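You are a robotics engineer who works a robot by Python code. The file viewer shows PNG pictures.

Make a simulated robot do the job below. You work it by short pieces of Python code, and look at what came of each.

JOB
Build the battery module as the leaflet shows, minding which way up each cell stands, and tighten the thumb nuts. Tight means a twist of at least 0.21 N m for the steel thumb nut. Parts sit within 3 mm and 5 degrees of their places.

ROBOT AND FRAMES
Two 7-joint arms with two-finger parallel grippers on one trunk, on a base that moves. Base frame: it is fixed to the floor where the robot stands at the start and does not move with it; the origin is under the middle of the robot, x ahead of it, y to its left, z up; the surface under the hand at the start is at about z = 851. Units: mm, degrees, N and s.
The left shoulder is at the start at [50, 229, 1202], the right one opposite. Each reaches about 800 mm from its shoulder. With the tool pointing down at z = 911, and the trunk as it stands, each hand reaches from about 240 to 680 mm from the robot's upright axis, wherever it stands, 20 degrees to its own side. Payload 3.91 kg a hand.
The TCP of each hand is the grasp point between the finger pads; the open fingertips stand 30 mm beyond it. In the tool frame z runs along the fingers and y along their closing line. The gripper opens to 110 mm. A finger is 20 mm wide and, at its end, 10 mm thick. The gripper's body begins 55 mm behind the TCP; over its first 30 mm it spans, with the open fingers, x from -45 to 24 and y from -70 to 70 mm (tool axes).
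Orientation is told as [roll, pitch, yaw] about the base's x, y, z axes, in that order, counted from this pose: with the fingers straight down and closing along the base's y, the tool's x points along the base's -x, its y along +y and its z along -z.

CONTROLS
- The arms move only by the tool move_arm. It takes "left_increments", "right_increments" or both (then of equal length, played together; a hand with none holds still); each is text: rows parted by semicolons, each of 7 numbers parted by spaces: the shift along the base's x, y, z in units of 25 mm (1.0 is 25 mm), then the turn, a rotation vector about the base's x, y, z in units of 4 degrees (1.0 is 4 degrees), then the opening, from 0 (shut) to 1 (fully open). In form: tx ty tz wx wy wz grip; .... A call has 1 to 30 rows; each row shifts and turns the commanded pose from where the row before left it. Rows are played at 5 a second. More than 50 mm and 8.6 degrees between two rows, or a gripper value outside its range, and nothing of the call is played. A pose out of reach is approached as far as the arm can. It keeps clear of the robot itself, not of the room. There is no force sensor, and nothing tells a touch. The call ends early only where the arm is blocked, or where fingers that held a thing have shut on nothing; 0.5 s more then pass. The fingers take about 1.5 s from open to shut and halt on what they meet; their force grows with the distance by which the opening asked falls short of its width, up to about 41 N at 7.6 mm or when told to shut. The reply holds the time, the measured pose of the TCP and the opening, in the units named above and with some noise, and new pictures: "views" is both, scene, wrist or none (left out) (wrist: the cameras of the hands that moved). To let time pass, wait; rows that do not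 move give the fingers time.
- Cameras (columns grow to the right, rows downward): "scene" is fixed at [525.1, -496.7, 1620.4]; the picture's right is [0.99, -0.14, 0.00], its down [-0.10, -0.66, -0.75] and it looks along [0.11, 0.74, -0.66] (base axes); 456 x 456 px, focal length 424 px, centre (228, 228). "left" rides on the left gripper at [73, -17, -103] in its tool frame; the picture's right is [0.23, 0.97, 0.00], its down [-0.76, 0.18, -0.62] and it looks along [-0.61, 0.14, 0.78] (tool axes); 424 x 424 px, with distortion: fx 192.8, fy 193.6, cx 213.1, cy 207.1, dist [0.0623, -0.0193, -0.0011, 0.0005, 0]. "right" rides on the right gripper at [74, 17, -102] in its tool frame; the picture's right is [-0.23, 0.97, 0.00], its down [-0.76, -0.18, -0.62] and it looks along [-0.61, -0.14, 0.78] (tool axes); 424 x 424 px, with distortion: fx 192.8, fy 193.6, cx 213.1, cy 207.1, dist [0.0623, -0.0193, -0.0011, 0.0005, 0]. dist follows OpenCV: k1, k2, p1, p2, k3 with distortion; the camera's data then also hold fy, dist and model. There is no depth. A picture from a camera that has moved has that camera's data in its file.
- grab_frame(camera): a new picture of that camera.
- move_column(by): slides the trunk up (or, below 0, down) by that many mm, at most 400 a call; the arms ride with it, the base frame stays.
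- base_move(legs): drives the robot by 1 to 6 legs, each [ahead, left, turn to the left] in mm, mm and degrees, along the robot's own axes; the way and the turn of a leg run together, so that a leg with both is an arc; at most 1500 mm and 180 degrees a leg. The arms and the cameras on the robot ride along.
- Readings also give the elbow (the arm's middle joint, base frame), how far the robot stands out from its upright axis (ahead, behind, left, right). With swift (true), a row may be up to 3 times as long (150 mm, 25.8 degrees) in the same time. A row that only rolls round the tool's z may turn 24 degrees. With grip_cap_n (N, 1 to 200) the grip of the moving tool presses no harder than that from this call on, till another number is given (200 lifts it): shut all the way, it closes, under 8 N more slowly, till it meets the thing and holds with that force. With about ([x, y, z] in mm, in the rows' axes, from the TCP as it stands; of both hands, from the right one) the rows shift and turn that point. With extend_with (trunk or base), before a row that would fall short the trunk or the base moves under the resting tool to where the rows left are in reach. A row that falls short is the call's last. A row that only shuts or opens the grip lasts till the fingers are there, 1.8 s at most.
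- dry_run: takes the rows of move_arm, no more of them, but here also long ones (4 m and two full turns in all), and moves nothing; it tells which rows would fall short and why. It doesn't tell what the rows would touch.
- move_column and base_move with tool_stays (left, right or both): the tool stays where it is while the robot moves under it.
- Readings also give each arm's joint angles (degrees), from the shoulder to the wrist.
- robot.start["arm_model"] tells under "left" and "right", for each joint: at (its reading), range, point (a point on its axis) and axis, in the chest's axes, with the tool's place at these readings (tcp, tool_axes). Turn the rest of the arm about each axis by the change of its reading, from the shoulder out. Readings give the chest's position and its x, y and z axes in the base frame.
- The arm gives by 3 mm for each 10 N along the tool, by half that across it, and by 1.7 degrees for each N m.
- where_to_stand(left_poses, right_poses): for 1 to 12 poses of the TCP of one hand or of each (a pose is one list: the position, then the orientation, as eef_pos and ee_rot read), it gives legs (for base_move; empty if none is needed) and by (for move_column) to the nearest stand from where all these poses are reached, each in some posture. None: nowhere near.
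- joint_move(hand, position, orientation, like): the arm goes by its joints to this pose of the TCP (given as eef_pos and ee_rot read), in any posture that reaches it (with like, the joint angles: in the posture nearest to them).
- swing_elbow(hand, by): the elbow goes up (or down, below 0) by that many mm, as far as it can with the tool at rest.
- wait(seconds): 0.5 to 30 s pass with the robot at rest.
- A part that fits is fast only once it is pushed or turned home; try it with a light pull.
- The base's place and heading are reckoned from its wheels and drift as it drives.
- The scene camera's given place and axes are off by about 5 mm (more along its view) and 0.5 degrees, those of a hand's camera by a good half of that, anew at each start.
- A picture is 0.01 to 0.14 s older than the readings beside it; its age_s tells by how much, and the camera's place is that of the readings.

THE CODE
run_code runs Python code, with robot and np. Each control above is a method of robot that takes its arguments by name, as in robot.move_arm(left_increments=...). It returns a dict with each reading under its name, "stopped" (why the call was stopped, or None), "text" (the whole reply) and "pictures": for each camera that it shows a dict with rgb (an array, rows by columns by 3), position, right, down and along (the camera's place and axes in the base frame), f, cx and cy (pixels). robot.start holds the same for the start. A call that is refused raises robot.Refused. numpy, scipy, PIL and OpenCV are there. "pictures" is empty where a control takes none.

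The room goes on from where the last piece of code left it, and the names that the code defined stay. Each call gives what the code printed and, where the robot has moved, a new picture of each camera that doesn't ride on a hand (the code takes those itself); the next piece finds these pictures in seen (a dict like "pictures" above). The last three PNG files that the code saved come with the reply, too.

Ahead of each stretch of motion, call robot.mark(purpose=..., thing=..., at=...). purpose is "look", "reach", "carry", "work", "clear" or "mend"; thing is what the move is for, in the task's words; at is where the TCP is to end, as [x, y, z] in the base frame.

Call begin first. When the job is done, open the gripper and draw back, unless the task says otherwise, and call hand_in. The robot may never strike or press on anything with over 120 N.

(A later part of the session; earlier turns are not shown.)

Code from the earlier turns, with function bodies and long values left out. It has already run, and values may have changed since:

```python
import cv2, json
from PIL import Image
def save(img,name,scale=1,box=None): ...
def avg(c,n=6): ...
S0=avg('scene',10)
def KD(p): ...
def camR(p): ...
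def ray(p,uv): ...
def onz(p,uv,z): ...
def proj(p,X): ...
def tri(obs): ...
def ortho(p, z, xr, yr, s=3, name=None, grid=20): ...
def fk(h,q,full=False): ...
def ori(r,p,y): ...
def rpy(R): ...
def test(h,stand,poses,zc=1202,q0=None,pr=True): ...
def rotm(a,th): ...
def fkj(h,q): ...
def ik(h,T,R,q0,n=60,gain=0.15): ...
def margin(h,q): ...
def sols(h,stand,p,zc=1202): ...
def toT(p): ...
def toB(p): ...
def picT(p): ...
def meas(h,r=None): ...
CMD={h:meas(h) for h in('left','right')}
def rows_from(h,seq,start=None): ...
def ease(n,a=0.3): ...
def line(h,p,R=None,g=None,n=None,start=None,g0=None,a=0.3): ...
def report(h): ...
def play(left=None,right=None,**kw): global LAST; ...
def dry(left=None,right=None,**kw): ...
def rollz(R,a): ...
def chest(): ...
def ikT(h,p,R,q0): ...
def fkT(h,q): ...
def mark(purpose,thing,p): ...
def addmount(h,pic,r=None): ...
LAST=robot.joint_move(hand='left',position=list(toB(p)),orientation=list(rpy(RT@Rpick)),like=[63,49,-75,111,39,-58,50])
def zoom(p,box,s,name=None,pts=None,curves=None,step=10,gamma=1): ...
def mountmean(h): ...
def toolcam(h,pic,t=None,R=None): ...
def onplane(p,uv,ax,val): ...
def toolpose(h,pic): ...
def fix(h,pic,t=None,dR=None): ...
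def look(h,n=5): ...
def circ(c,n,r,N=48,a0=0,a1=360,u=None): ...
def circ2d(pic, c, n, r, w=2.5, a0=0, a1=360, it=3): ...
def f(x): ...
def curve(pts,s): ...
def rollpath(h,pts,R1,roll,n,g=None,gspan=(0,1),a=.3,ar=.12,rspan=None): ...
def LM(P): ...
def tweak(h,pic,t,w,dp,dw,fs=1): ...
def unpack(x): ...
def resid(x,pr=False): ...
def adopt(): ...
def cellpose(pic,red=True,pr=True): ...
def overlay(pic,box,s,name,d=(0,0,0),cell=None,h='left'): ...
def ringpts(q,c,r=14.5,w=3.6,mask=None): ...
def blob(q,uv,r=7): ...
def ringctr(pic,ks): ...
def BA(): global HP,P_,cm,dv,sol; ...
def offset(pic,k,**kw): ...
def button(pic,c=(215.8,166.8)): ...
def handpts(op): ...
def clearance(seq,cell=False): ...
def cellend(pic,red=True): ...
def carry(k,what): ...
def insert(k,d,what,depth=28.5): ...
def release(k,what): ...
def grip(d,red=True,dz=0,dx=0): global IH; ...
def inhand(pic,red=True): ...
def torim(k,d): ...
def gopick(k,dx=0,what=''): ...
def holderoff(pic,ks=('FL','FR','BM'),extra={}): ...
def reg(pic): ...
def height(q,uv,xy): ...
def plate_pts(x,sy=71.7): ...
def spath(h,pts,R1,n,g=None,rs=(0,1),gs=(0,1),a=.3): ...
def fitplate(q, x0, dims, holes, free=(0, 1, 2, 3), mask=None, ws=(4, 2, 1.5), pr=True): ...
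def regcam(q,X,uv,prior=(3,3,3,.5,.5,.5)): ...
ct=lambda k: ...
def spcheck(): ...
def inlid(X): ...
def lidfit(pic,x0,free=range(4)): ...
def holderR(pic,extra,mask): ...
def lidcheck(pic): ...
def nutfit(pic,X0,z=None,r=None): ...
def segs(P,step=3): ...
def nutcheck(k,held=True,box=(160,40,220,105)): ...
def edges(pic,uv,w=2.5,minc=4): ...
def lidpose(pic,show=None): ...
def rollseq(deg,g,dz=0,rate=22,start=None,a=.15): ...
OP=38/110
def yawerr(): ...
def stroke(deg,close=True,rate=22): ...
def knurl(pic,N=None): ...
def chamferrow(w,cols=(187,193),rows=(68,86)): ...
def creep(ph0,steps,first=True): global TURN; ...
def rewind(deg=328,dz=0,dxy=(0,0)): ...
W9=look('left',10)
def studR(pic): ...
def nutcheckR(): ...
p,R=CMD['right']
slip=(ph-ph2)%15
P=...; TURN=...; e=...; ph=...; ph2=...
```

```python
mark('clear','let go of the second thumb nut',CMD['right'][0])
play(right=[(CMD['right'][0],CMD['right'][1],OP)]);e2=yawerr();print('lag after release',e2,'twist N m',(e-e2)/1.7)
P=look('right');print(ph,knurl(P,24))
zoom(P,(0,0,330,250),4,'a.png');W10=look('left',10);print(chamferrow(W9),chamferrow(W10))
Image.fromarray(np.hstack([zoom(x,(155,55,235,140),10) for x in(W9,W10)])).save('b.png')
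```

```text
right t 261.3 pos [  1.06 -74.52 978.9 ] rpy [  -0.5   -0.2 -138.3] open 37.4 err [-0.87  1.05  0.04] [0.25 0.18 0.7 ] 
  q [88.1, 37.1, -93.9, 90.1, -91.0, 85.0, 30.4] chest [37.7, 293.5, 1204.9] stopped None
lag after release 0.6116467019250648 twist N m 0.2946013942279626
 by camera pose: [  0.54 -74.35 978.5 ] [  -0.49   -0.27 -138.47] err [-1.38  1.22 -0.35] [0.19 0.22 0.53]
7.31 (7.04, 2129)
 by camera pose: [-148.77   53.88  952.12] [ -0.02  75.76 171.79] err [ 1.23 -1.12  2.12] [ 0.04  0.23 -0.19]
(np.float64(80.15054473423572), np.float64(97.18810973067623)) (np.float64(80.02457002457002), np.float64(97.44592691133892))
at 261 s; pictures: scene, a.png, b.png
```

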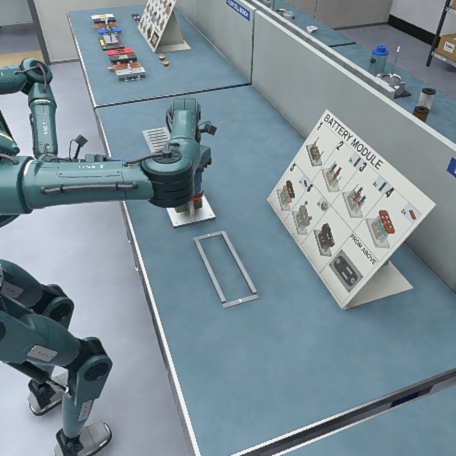

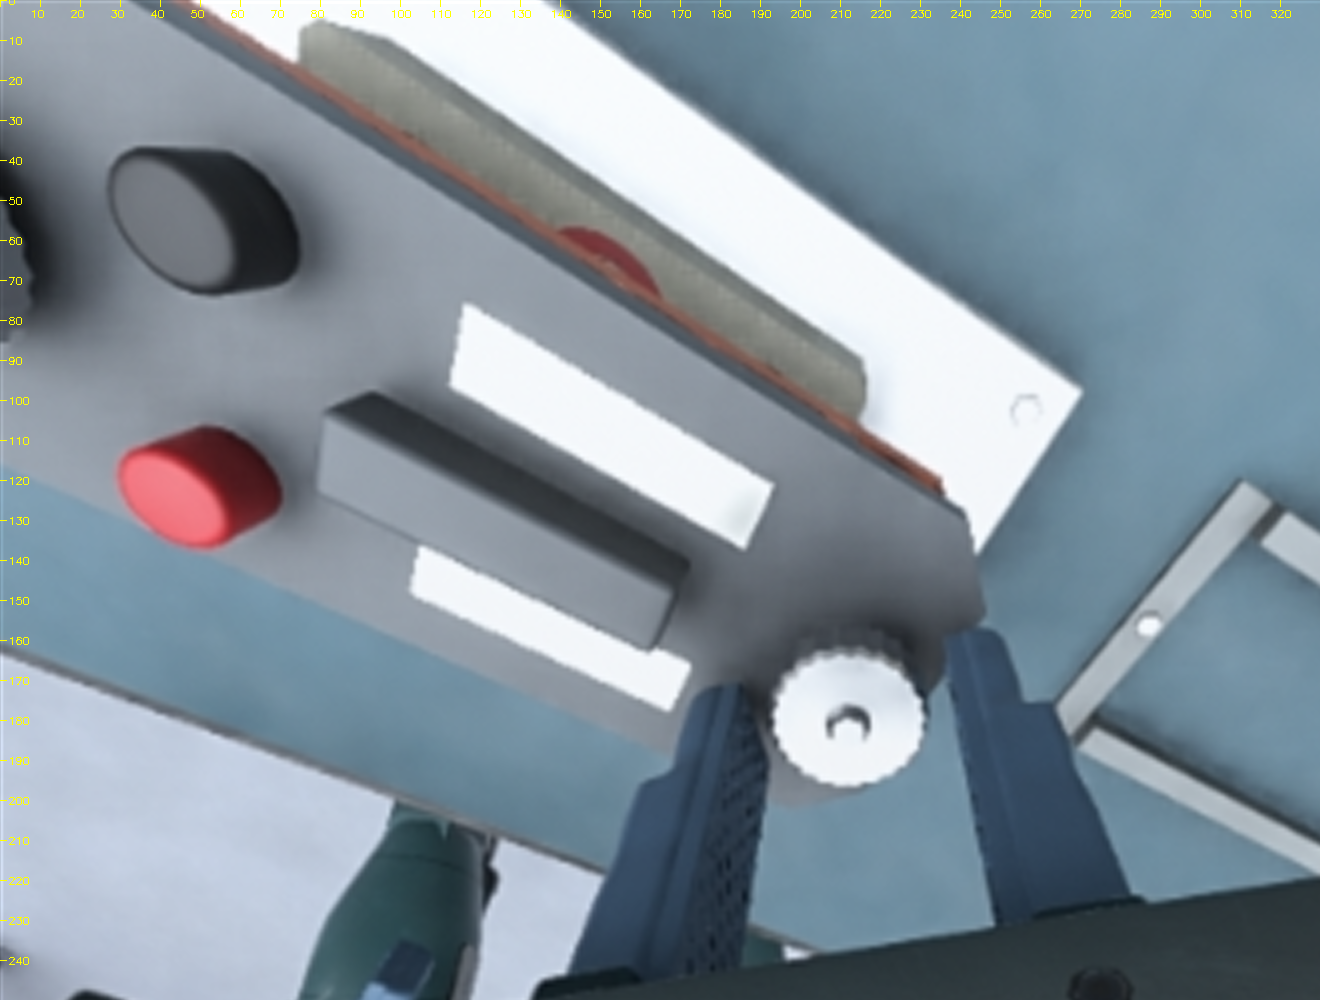

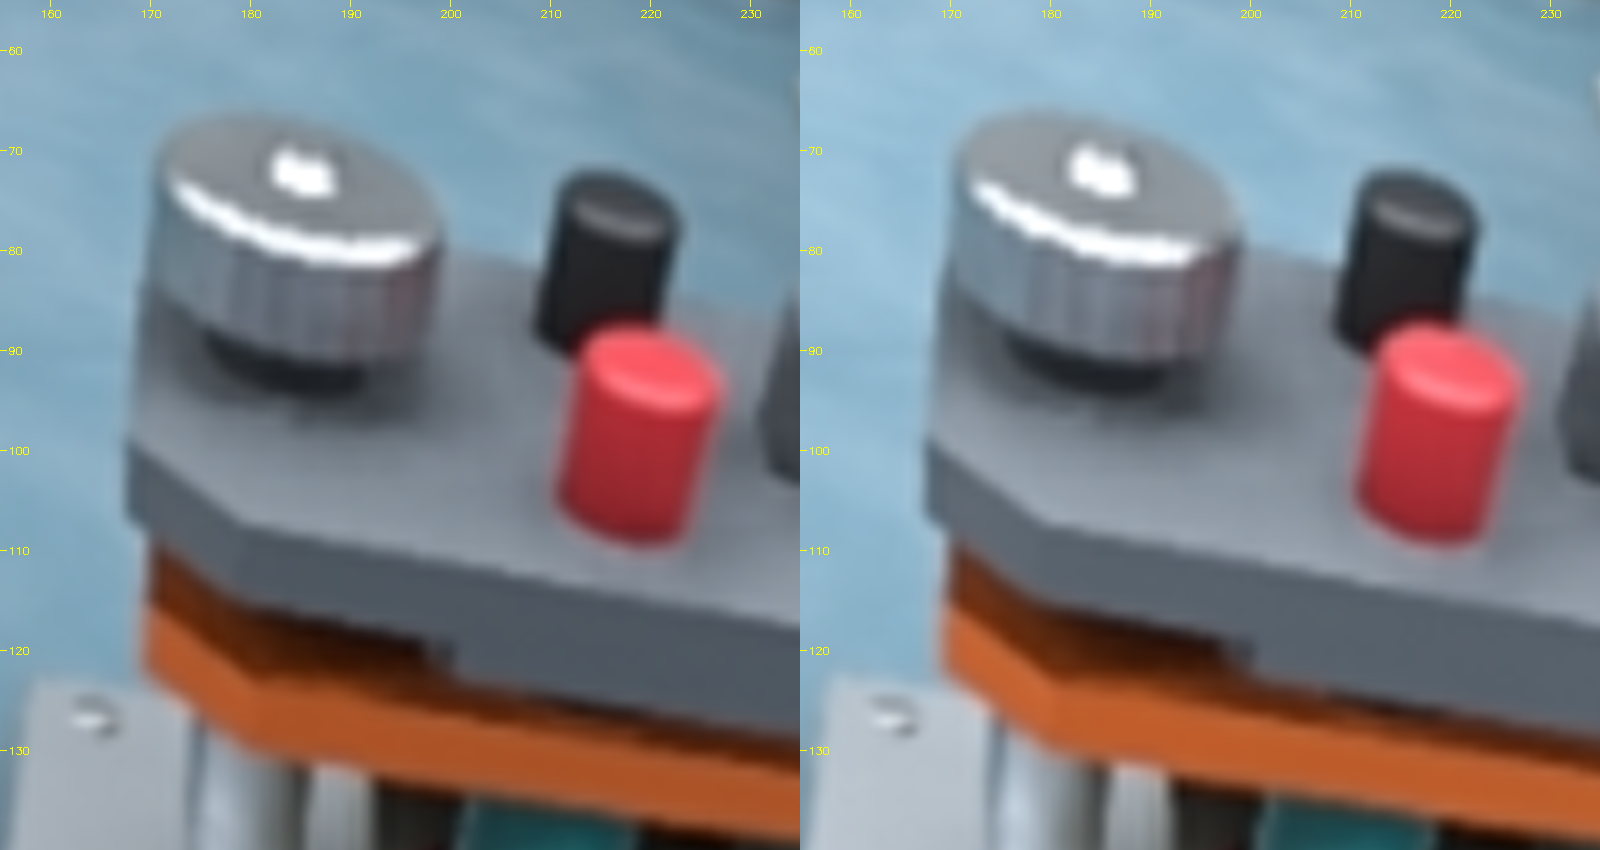

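```python
p0=CMD['right'][0]
sr=spath('right',[p0+[0,0,45],p0+[-5,-10,100],(-20,-240,1130)],ori(0,0,-110),11,g=1,gs=(.35,1),rs=(.25,1),a=.35)
sl=line('left',(-190,130,1030),ori(0,65,165),n=11)
r=robot.dry_run(left_increments=rows_from('left',sl),right_increments=rows_from('right',sr));print(r['text']);assert 'every row' in r['text']
mark('clear','both hands away from the finished battery module',sr[-1][0]);play(left=sl,right=sr)
Wf=look('left',10);Sf=avg('scene',8)
u,v=proj(fix('left',Wf),[[0,0,915]])[0]
zoom(Wf,(int(u-75),int(v-55),int(u+75),int(v+60)),8,'a.png');save(Wf['rgb'],'l.png',2)
Image.fromarray(np.hstack([cv2.resize(x['rgb'],None,fx=1.8,fy=1.8) for x in(S0,Sf)])).save('b.png')
```

```text
left hand would fall short: row 10 (row 10: joint 4 at its end (1 is at the shoulder); short by 8.0 mm and 1.0 degrees; the last pose is in reach with the trunk moved by 50.0 mm; with extend_with the robot looks for a place from which the rows are in reach)
Traceback (most recent call last):
  File "code98", line 5, in <module>
    r=robot.dry_run(left_increments=rows_from('left',sl),right_increments=rows_from('right',sr));print(r['text']);assert 'every row' in r['text']
                                                                                                                         ^^^^^^^^^^^^^^^^^^^^^^^^
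AssertionError
at 261 s; pictures: scene
```

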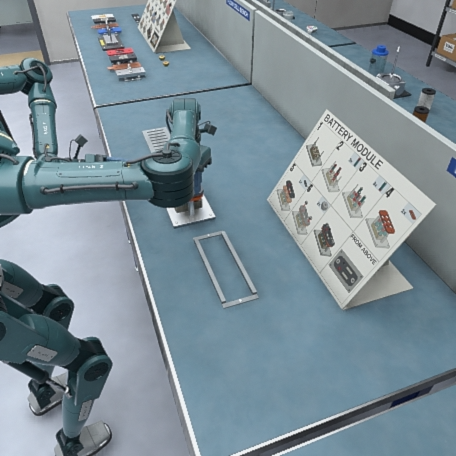

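```python
sl=line('left',(-160,150,1010),ori(0,62,160),n=11)
r=robot.dry_run(left_increments=rows_from('left',sl),right_increments=rows_from('right',sr));print(r['text']);assert 'every row' in r['text']
mark('clear','both hands away from the finished battery module',sr[-1][0]);play(left=sl,right=sr)
Wf=look('left',10);Sf=avg('scene',8)
u,v=proj(fix('left',Wf),[[0,0,915]])[0]
zoom(Wf,(int(u-75),int(v-55),int(u+75),int(v+60)),8,'a.png');save(Wf['rgb'],'l.png',2)
Image.fromarray(np.hstack([cv2.resize(x['rgb'],None,fx=1.8,fy=1.8) for x in(S0,Sf)])).save('b.png')
```

```text
every row is in reach
left t 264.0 pos [-160.58  147.79 1009.9 ] rpy [ -0.5  62.1 159.8] open 109.4 err [-0.58 -2.21 -0.1 ] [ 0.19 -0.17  0.24] 
  q [101.0, 52.5, -127.4, 136.2, -1.8, -41.6, -83.9] chest [36.5, 292.2, 1201.5] stopped None
right t 264.0 pos [ -18.93 -238.73 1129.6 ] rpy [  -0.3   -0.5 -109.5] open 109.8 err [ 1.07  1.27 -0.4 ] [-0.37  0.45  0.5 ] 
  q [103.5, 63.4, -85.2, 103.3, -79.6, 105.4, -10.0] chest [36.5, 292.2, 1201.5] stopped None
 by camera pose: [-159.4   148.85 1009.9 ] [ -0.54  62.34 159.71] err [ 0.6  -1.15 -0.1 ] [ 0.12 -0.4   0.19]
at 264 s; pictures: scene, a.png, l.png, b.png
```

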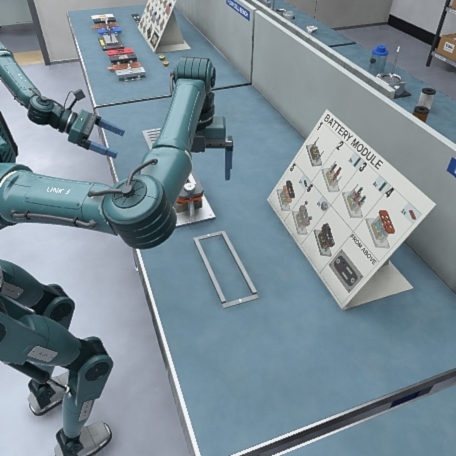

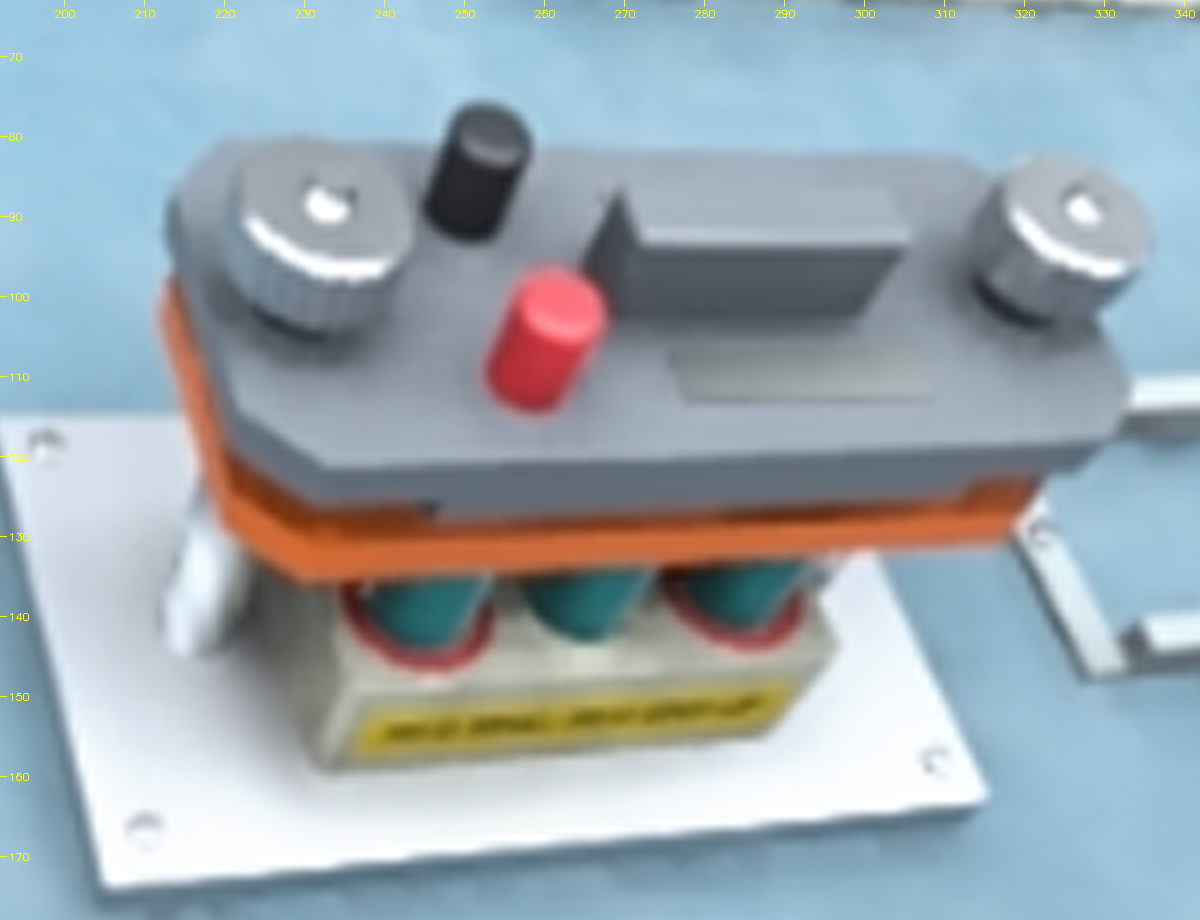

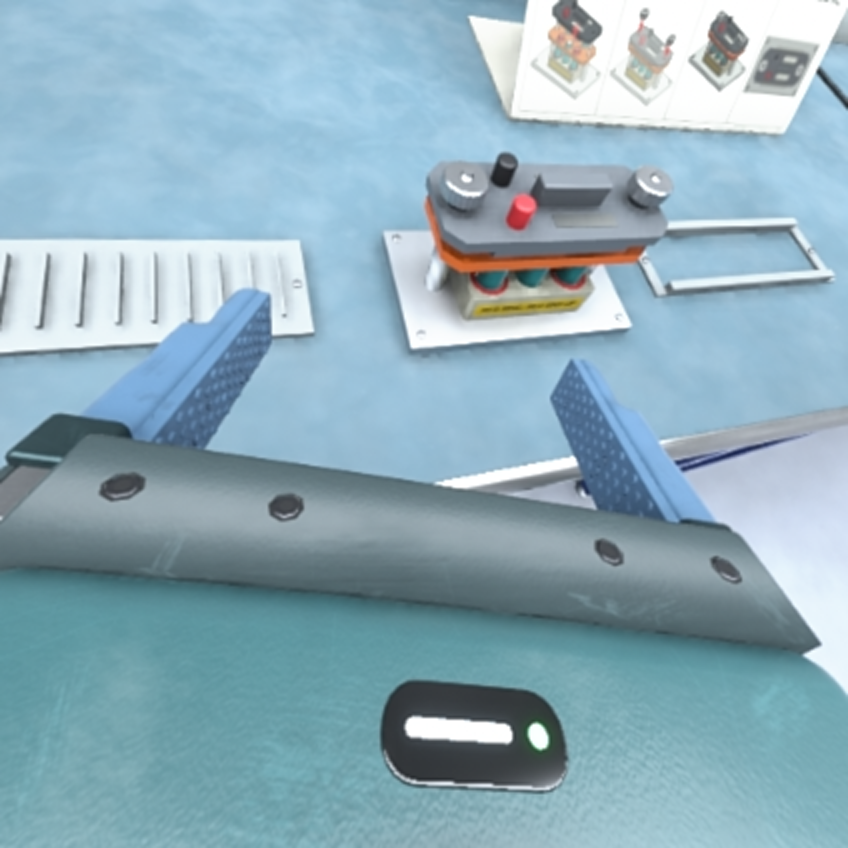

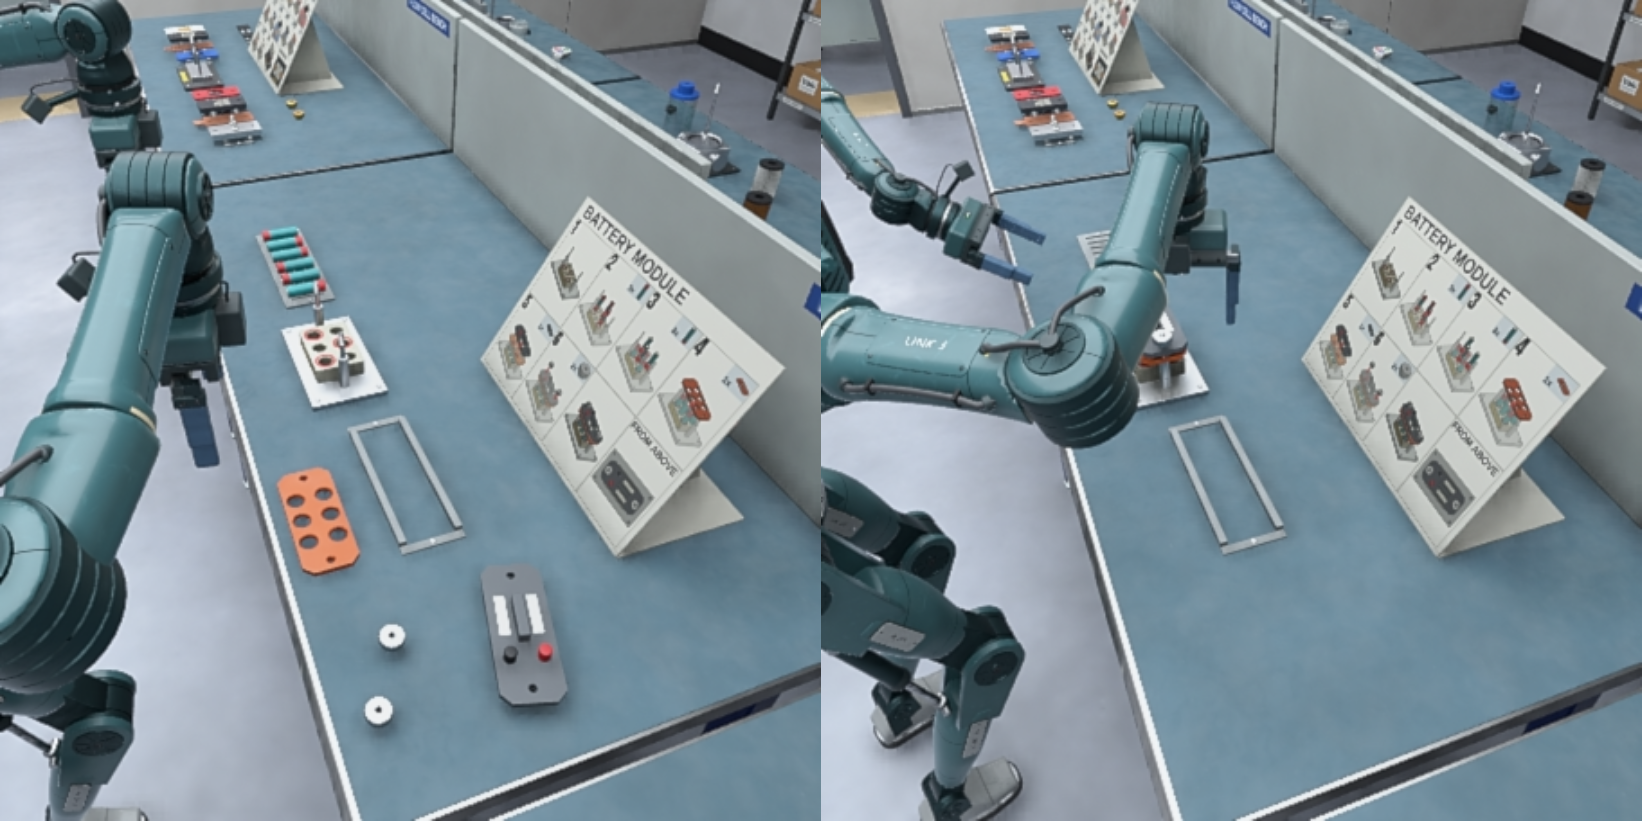

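Request:
hand_in()

```text
Handed in.
```

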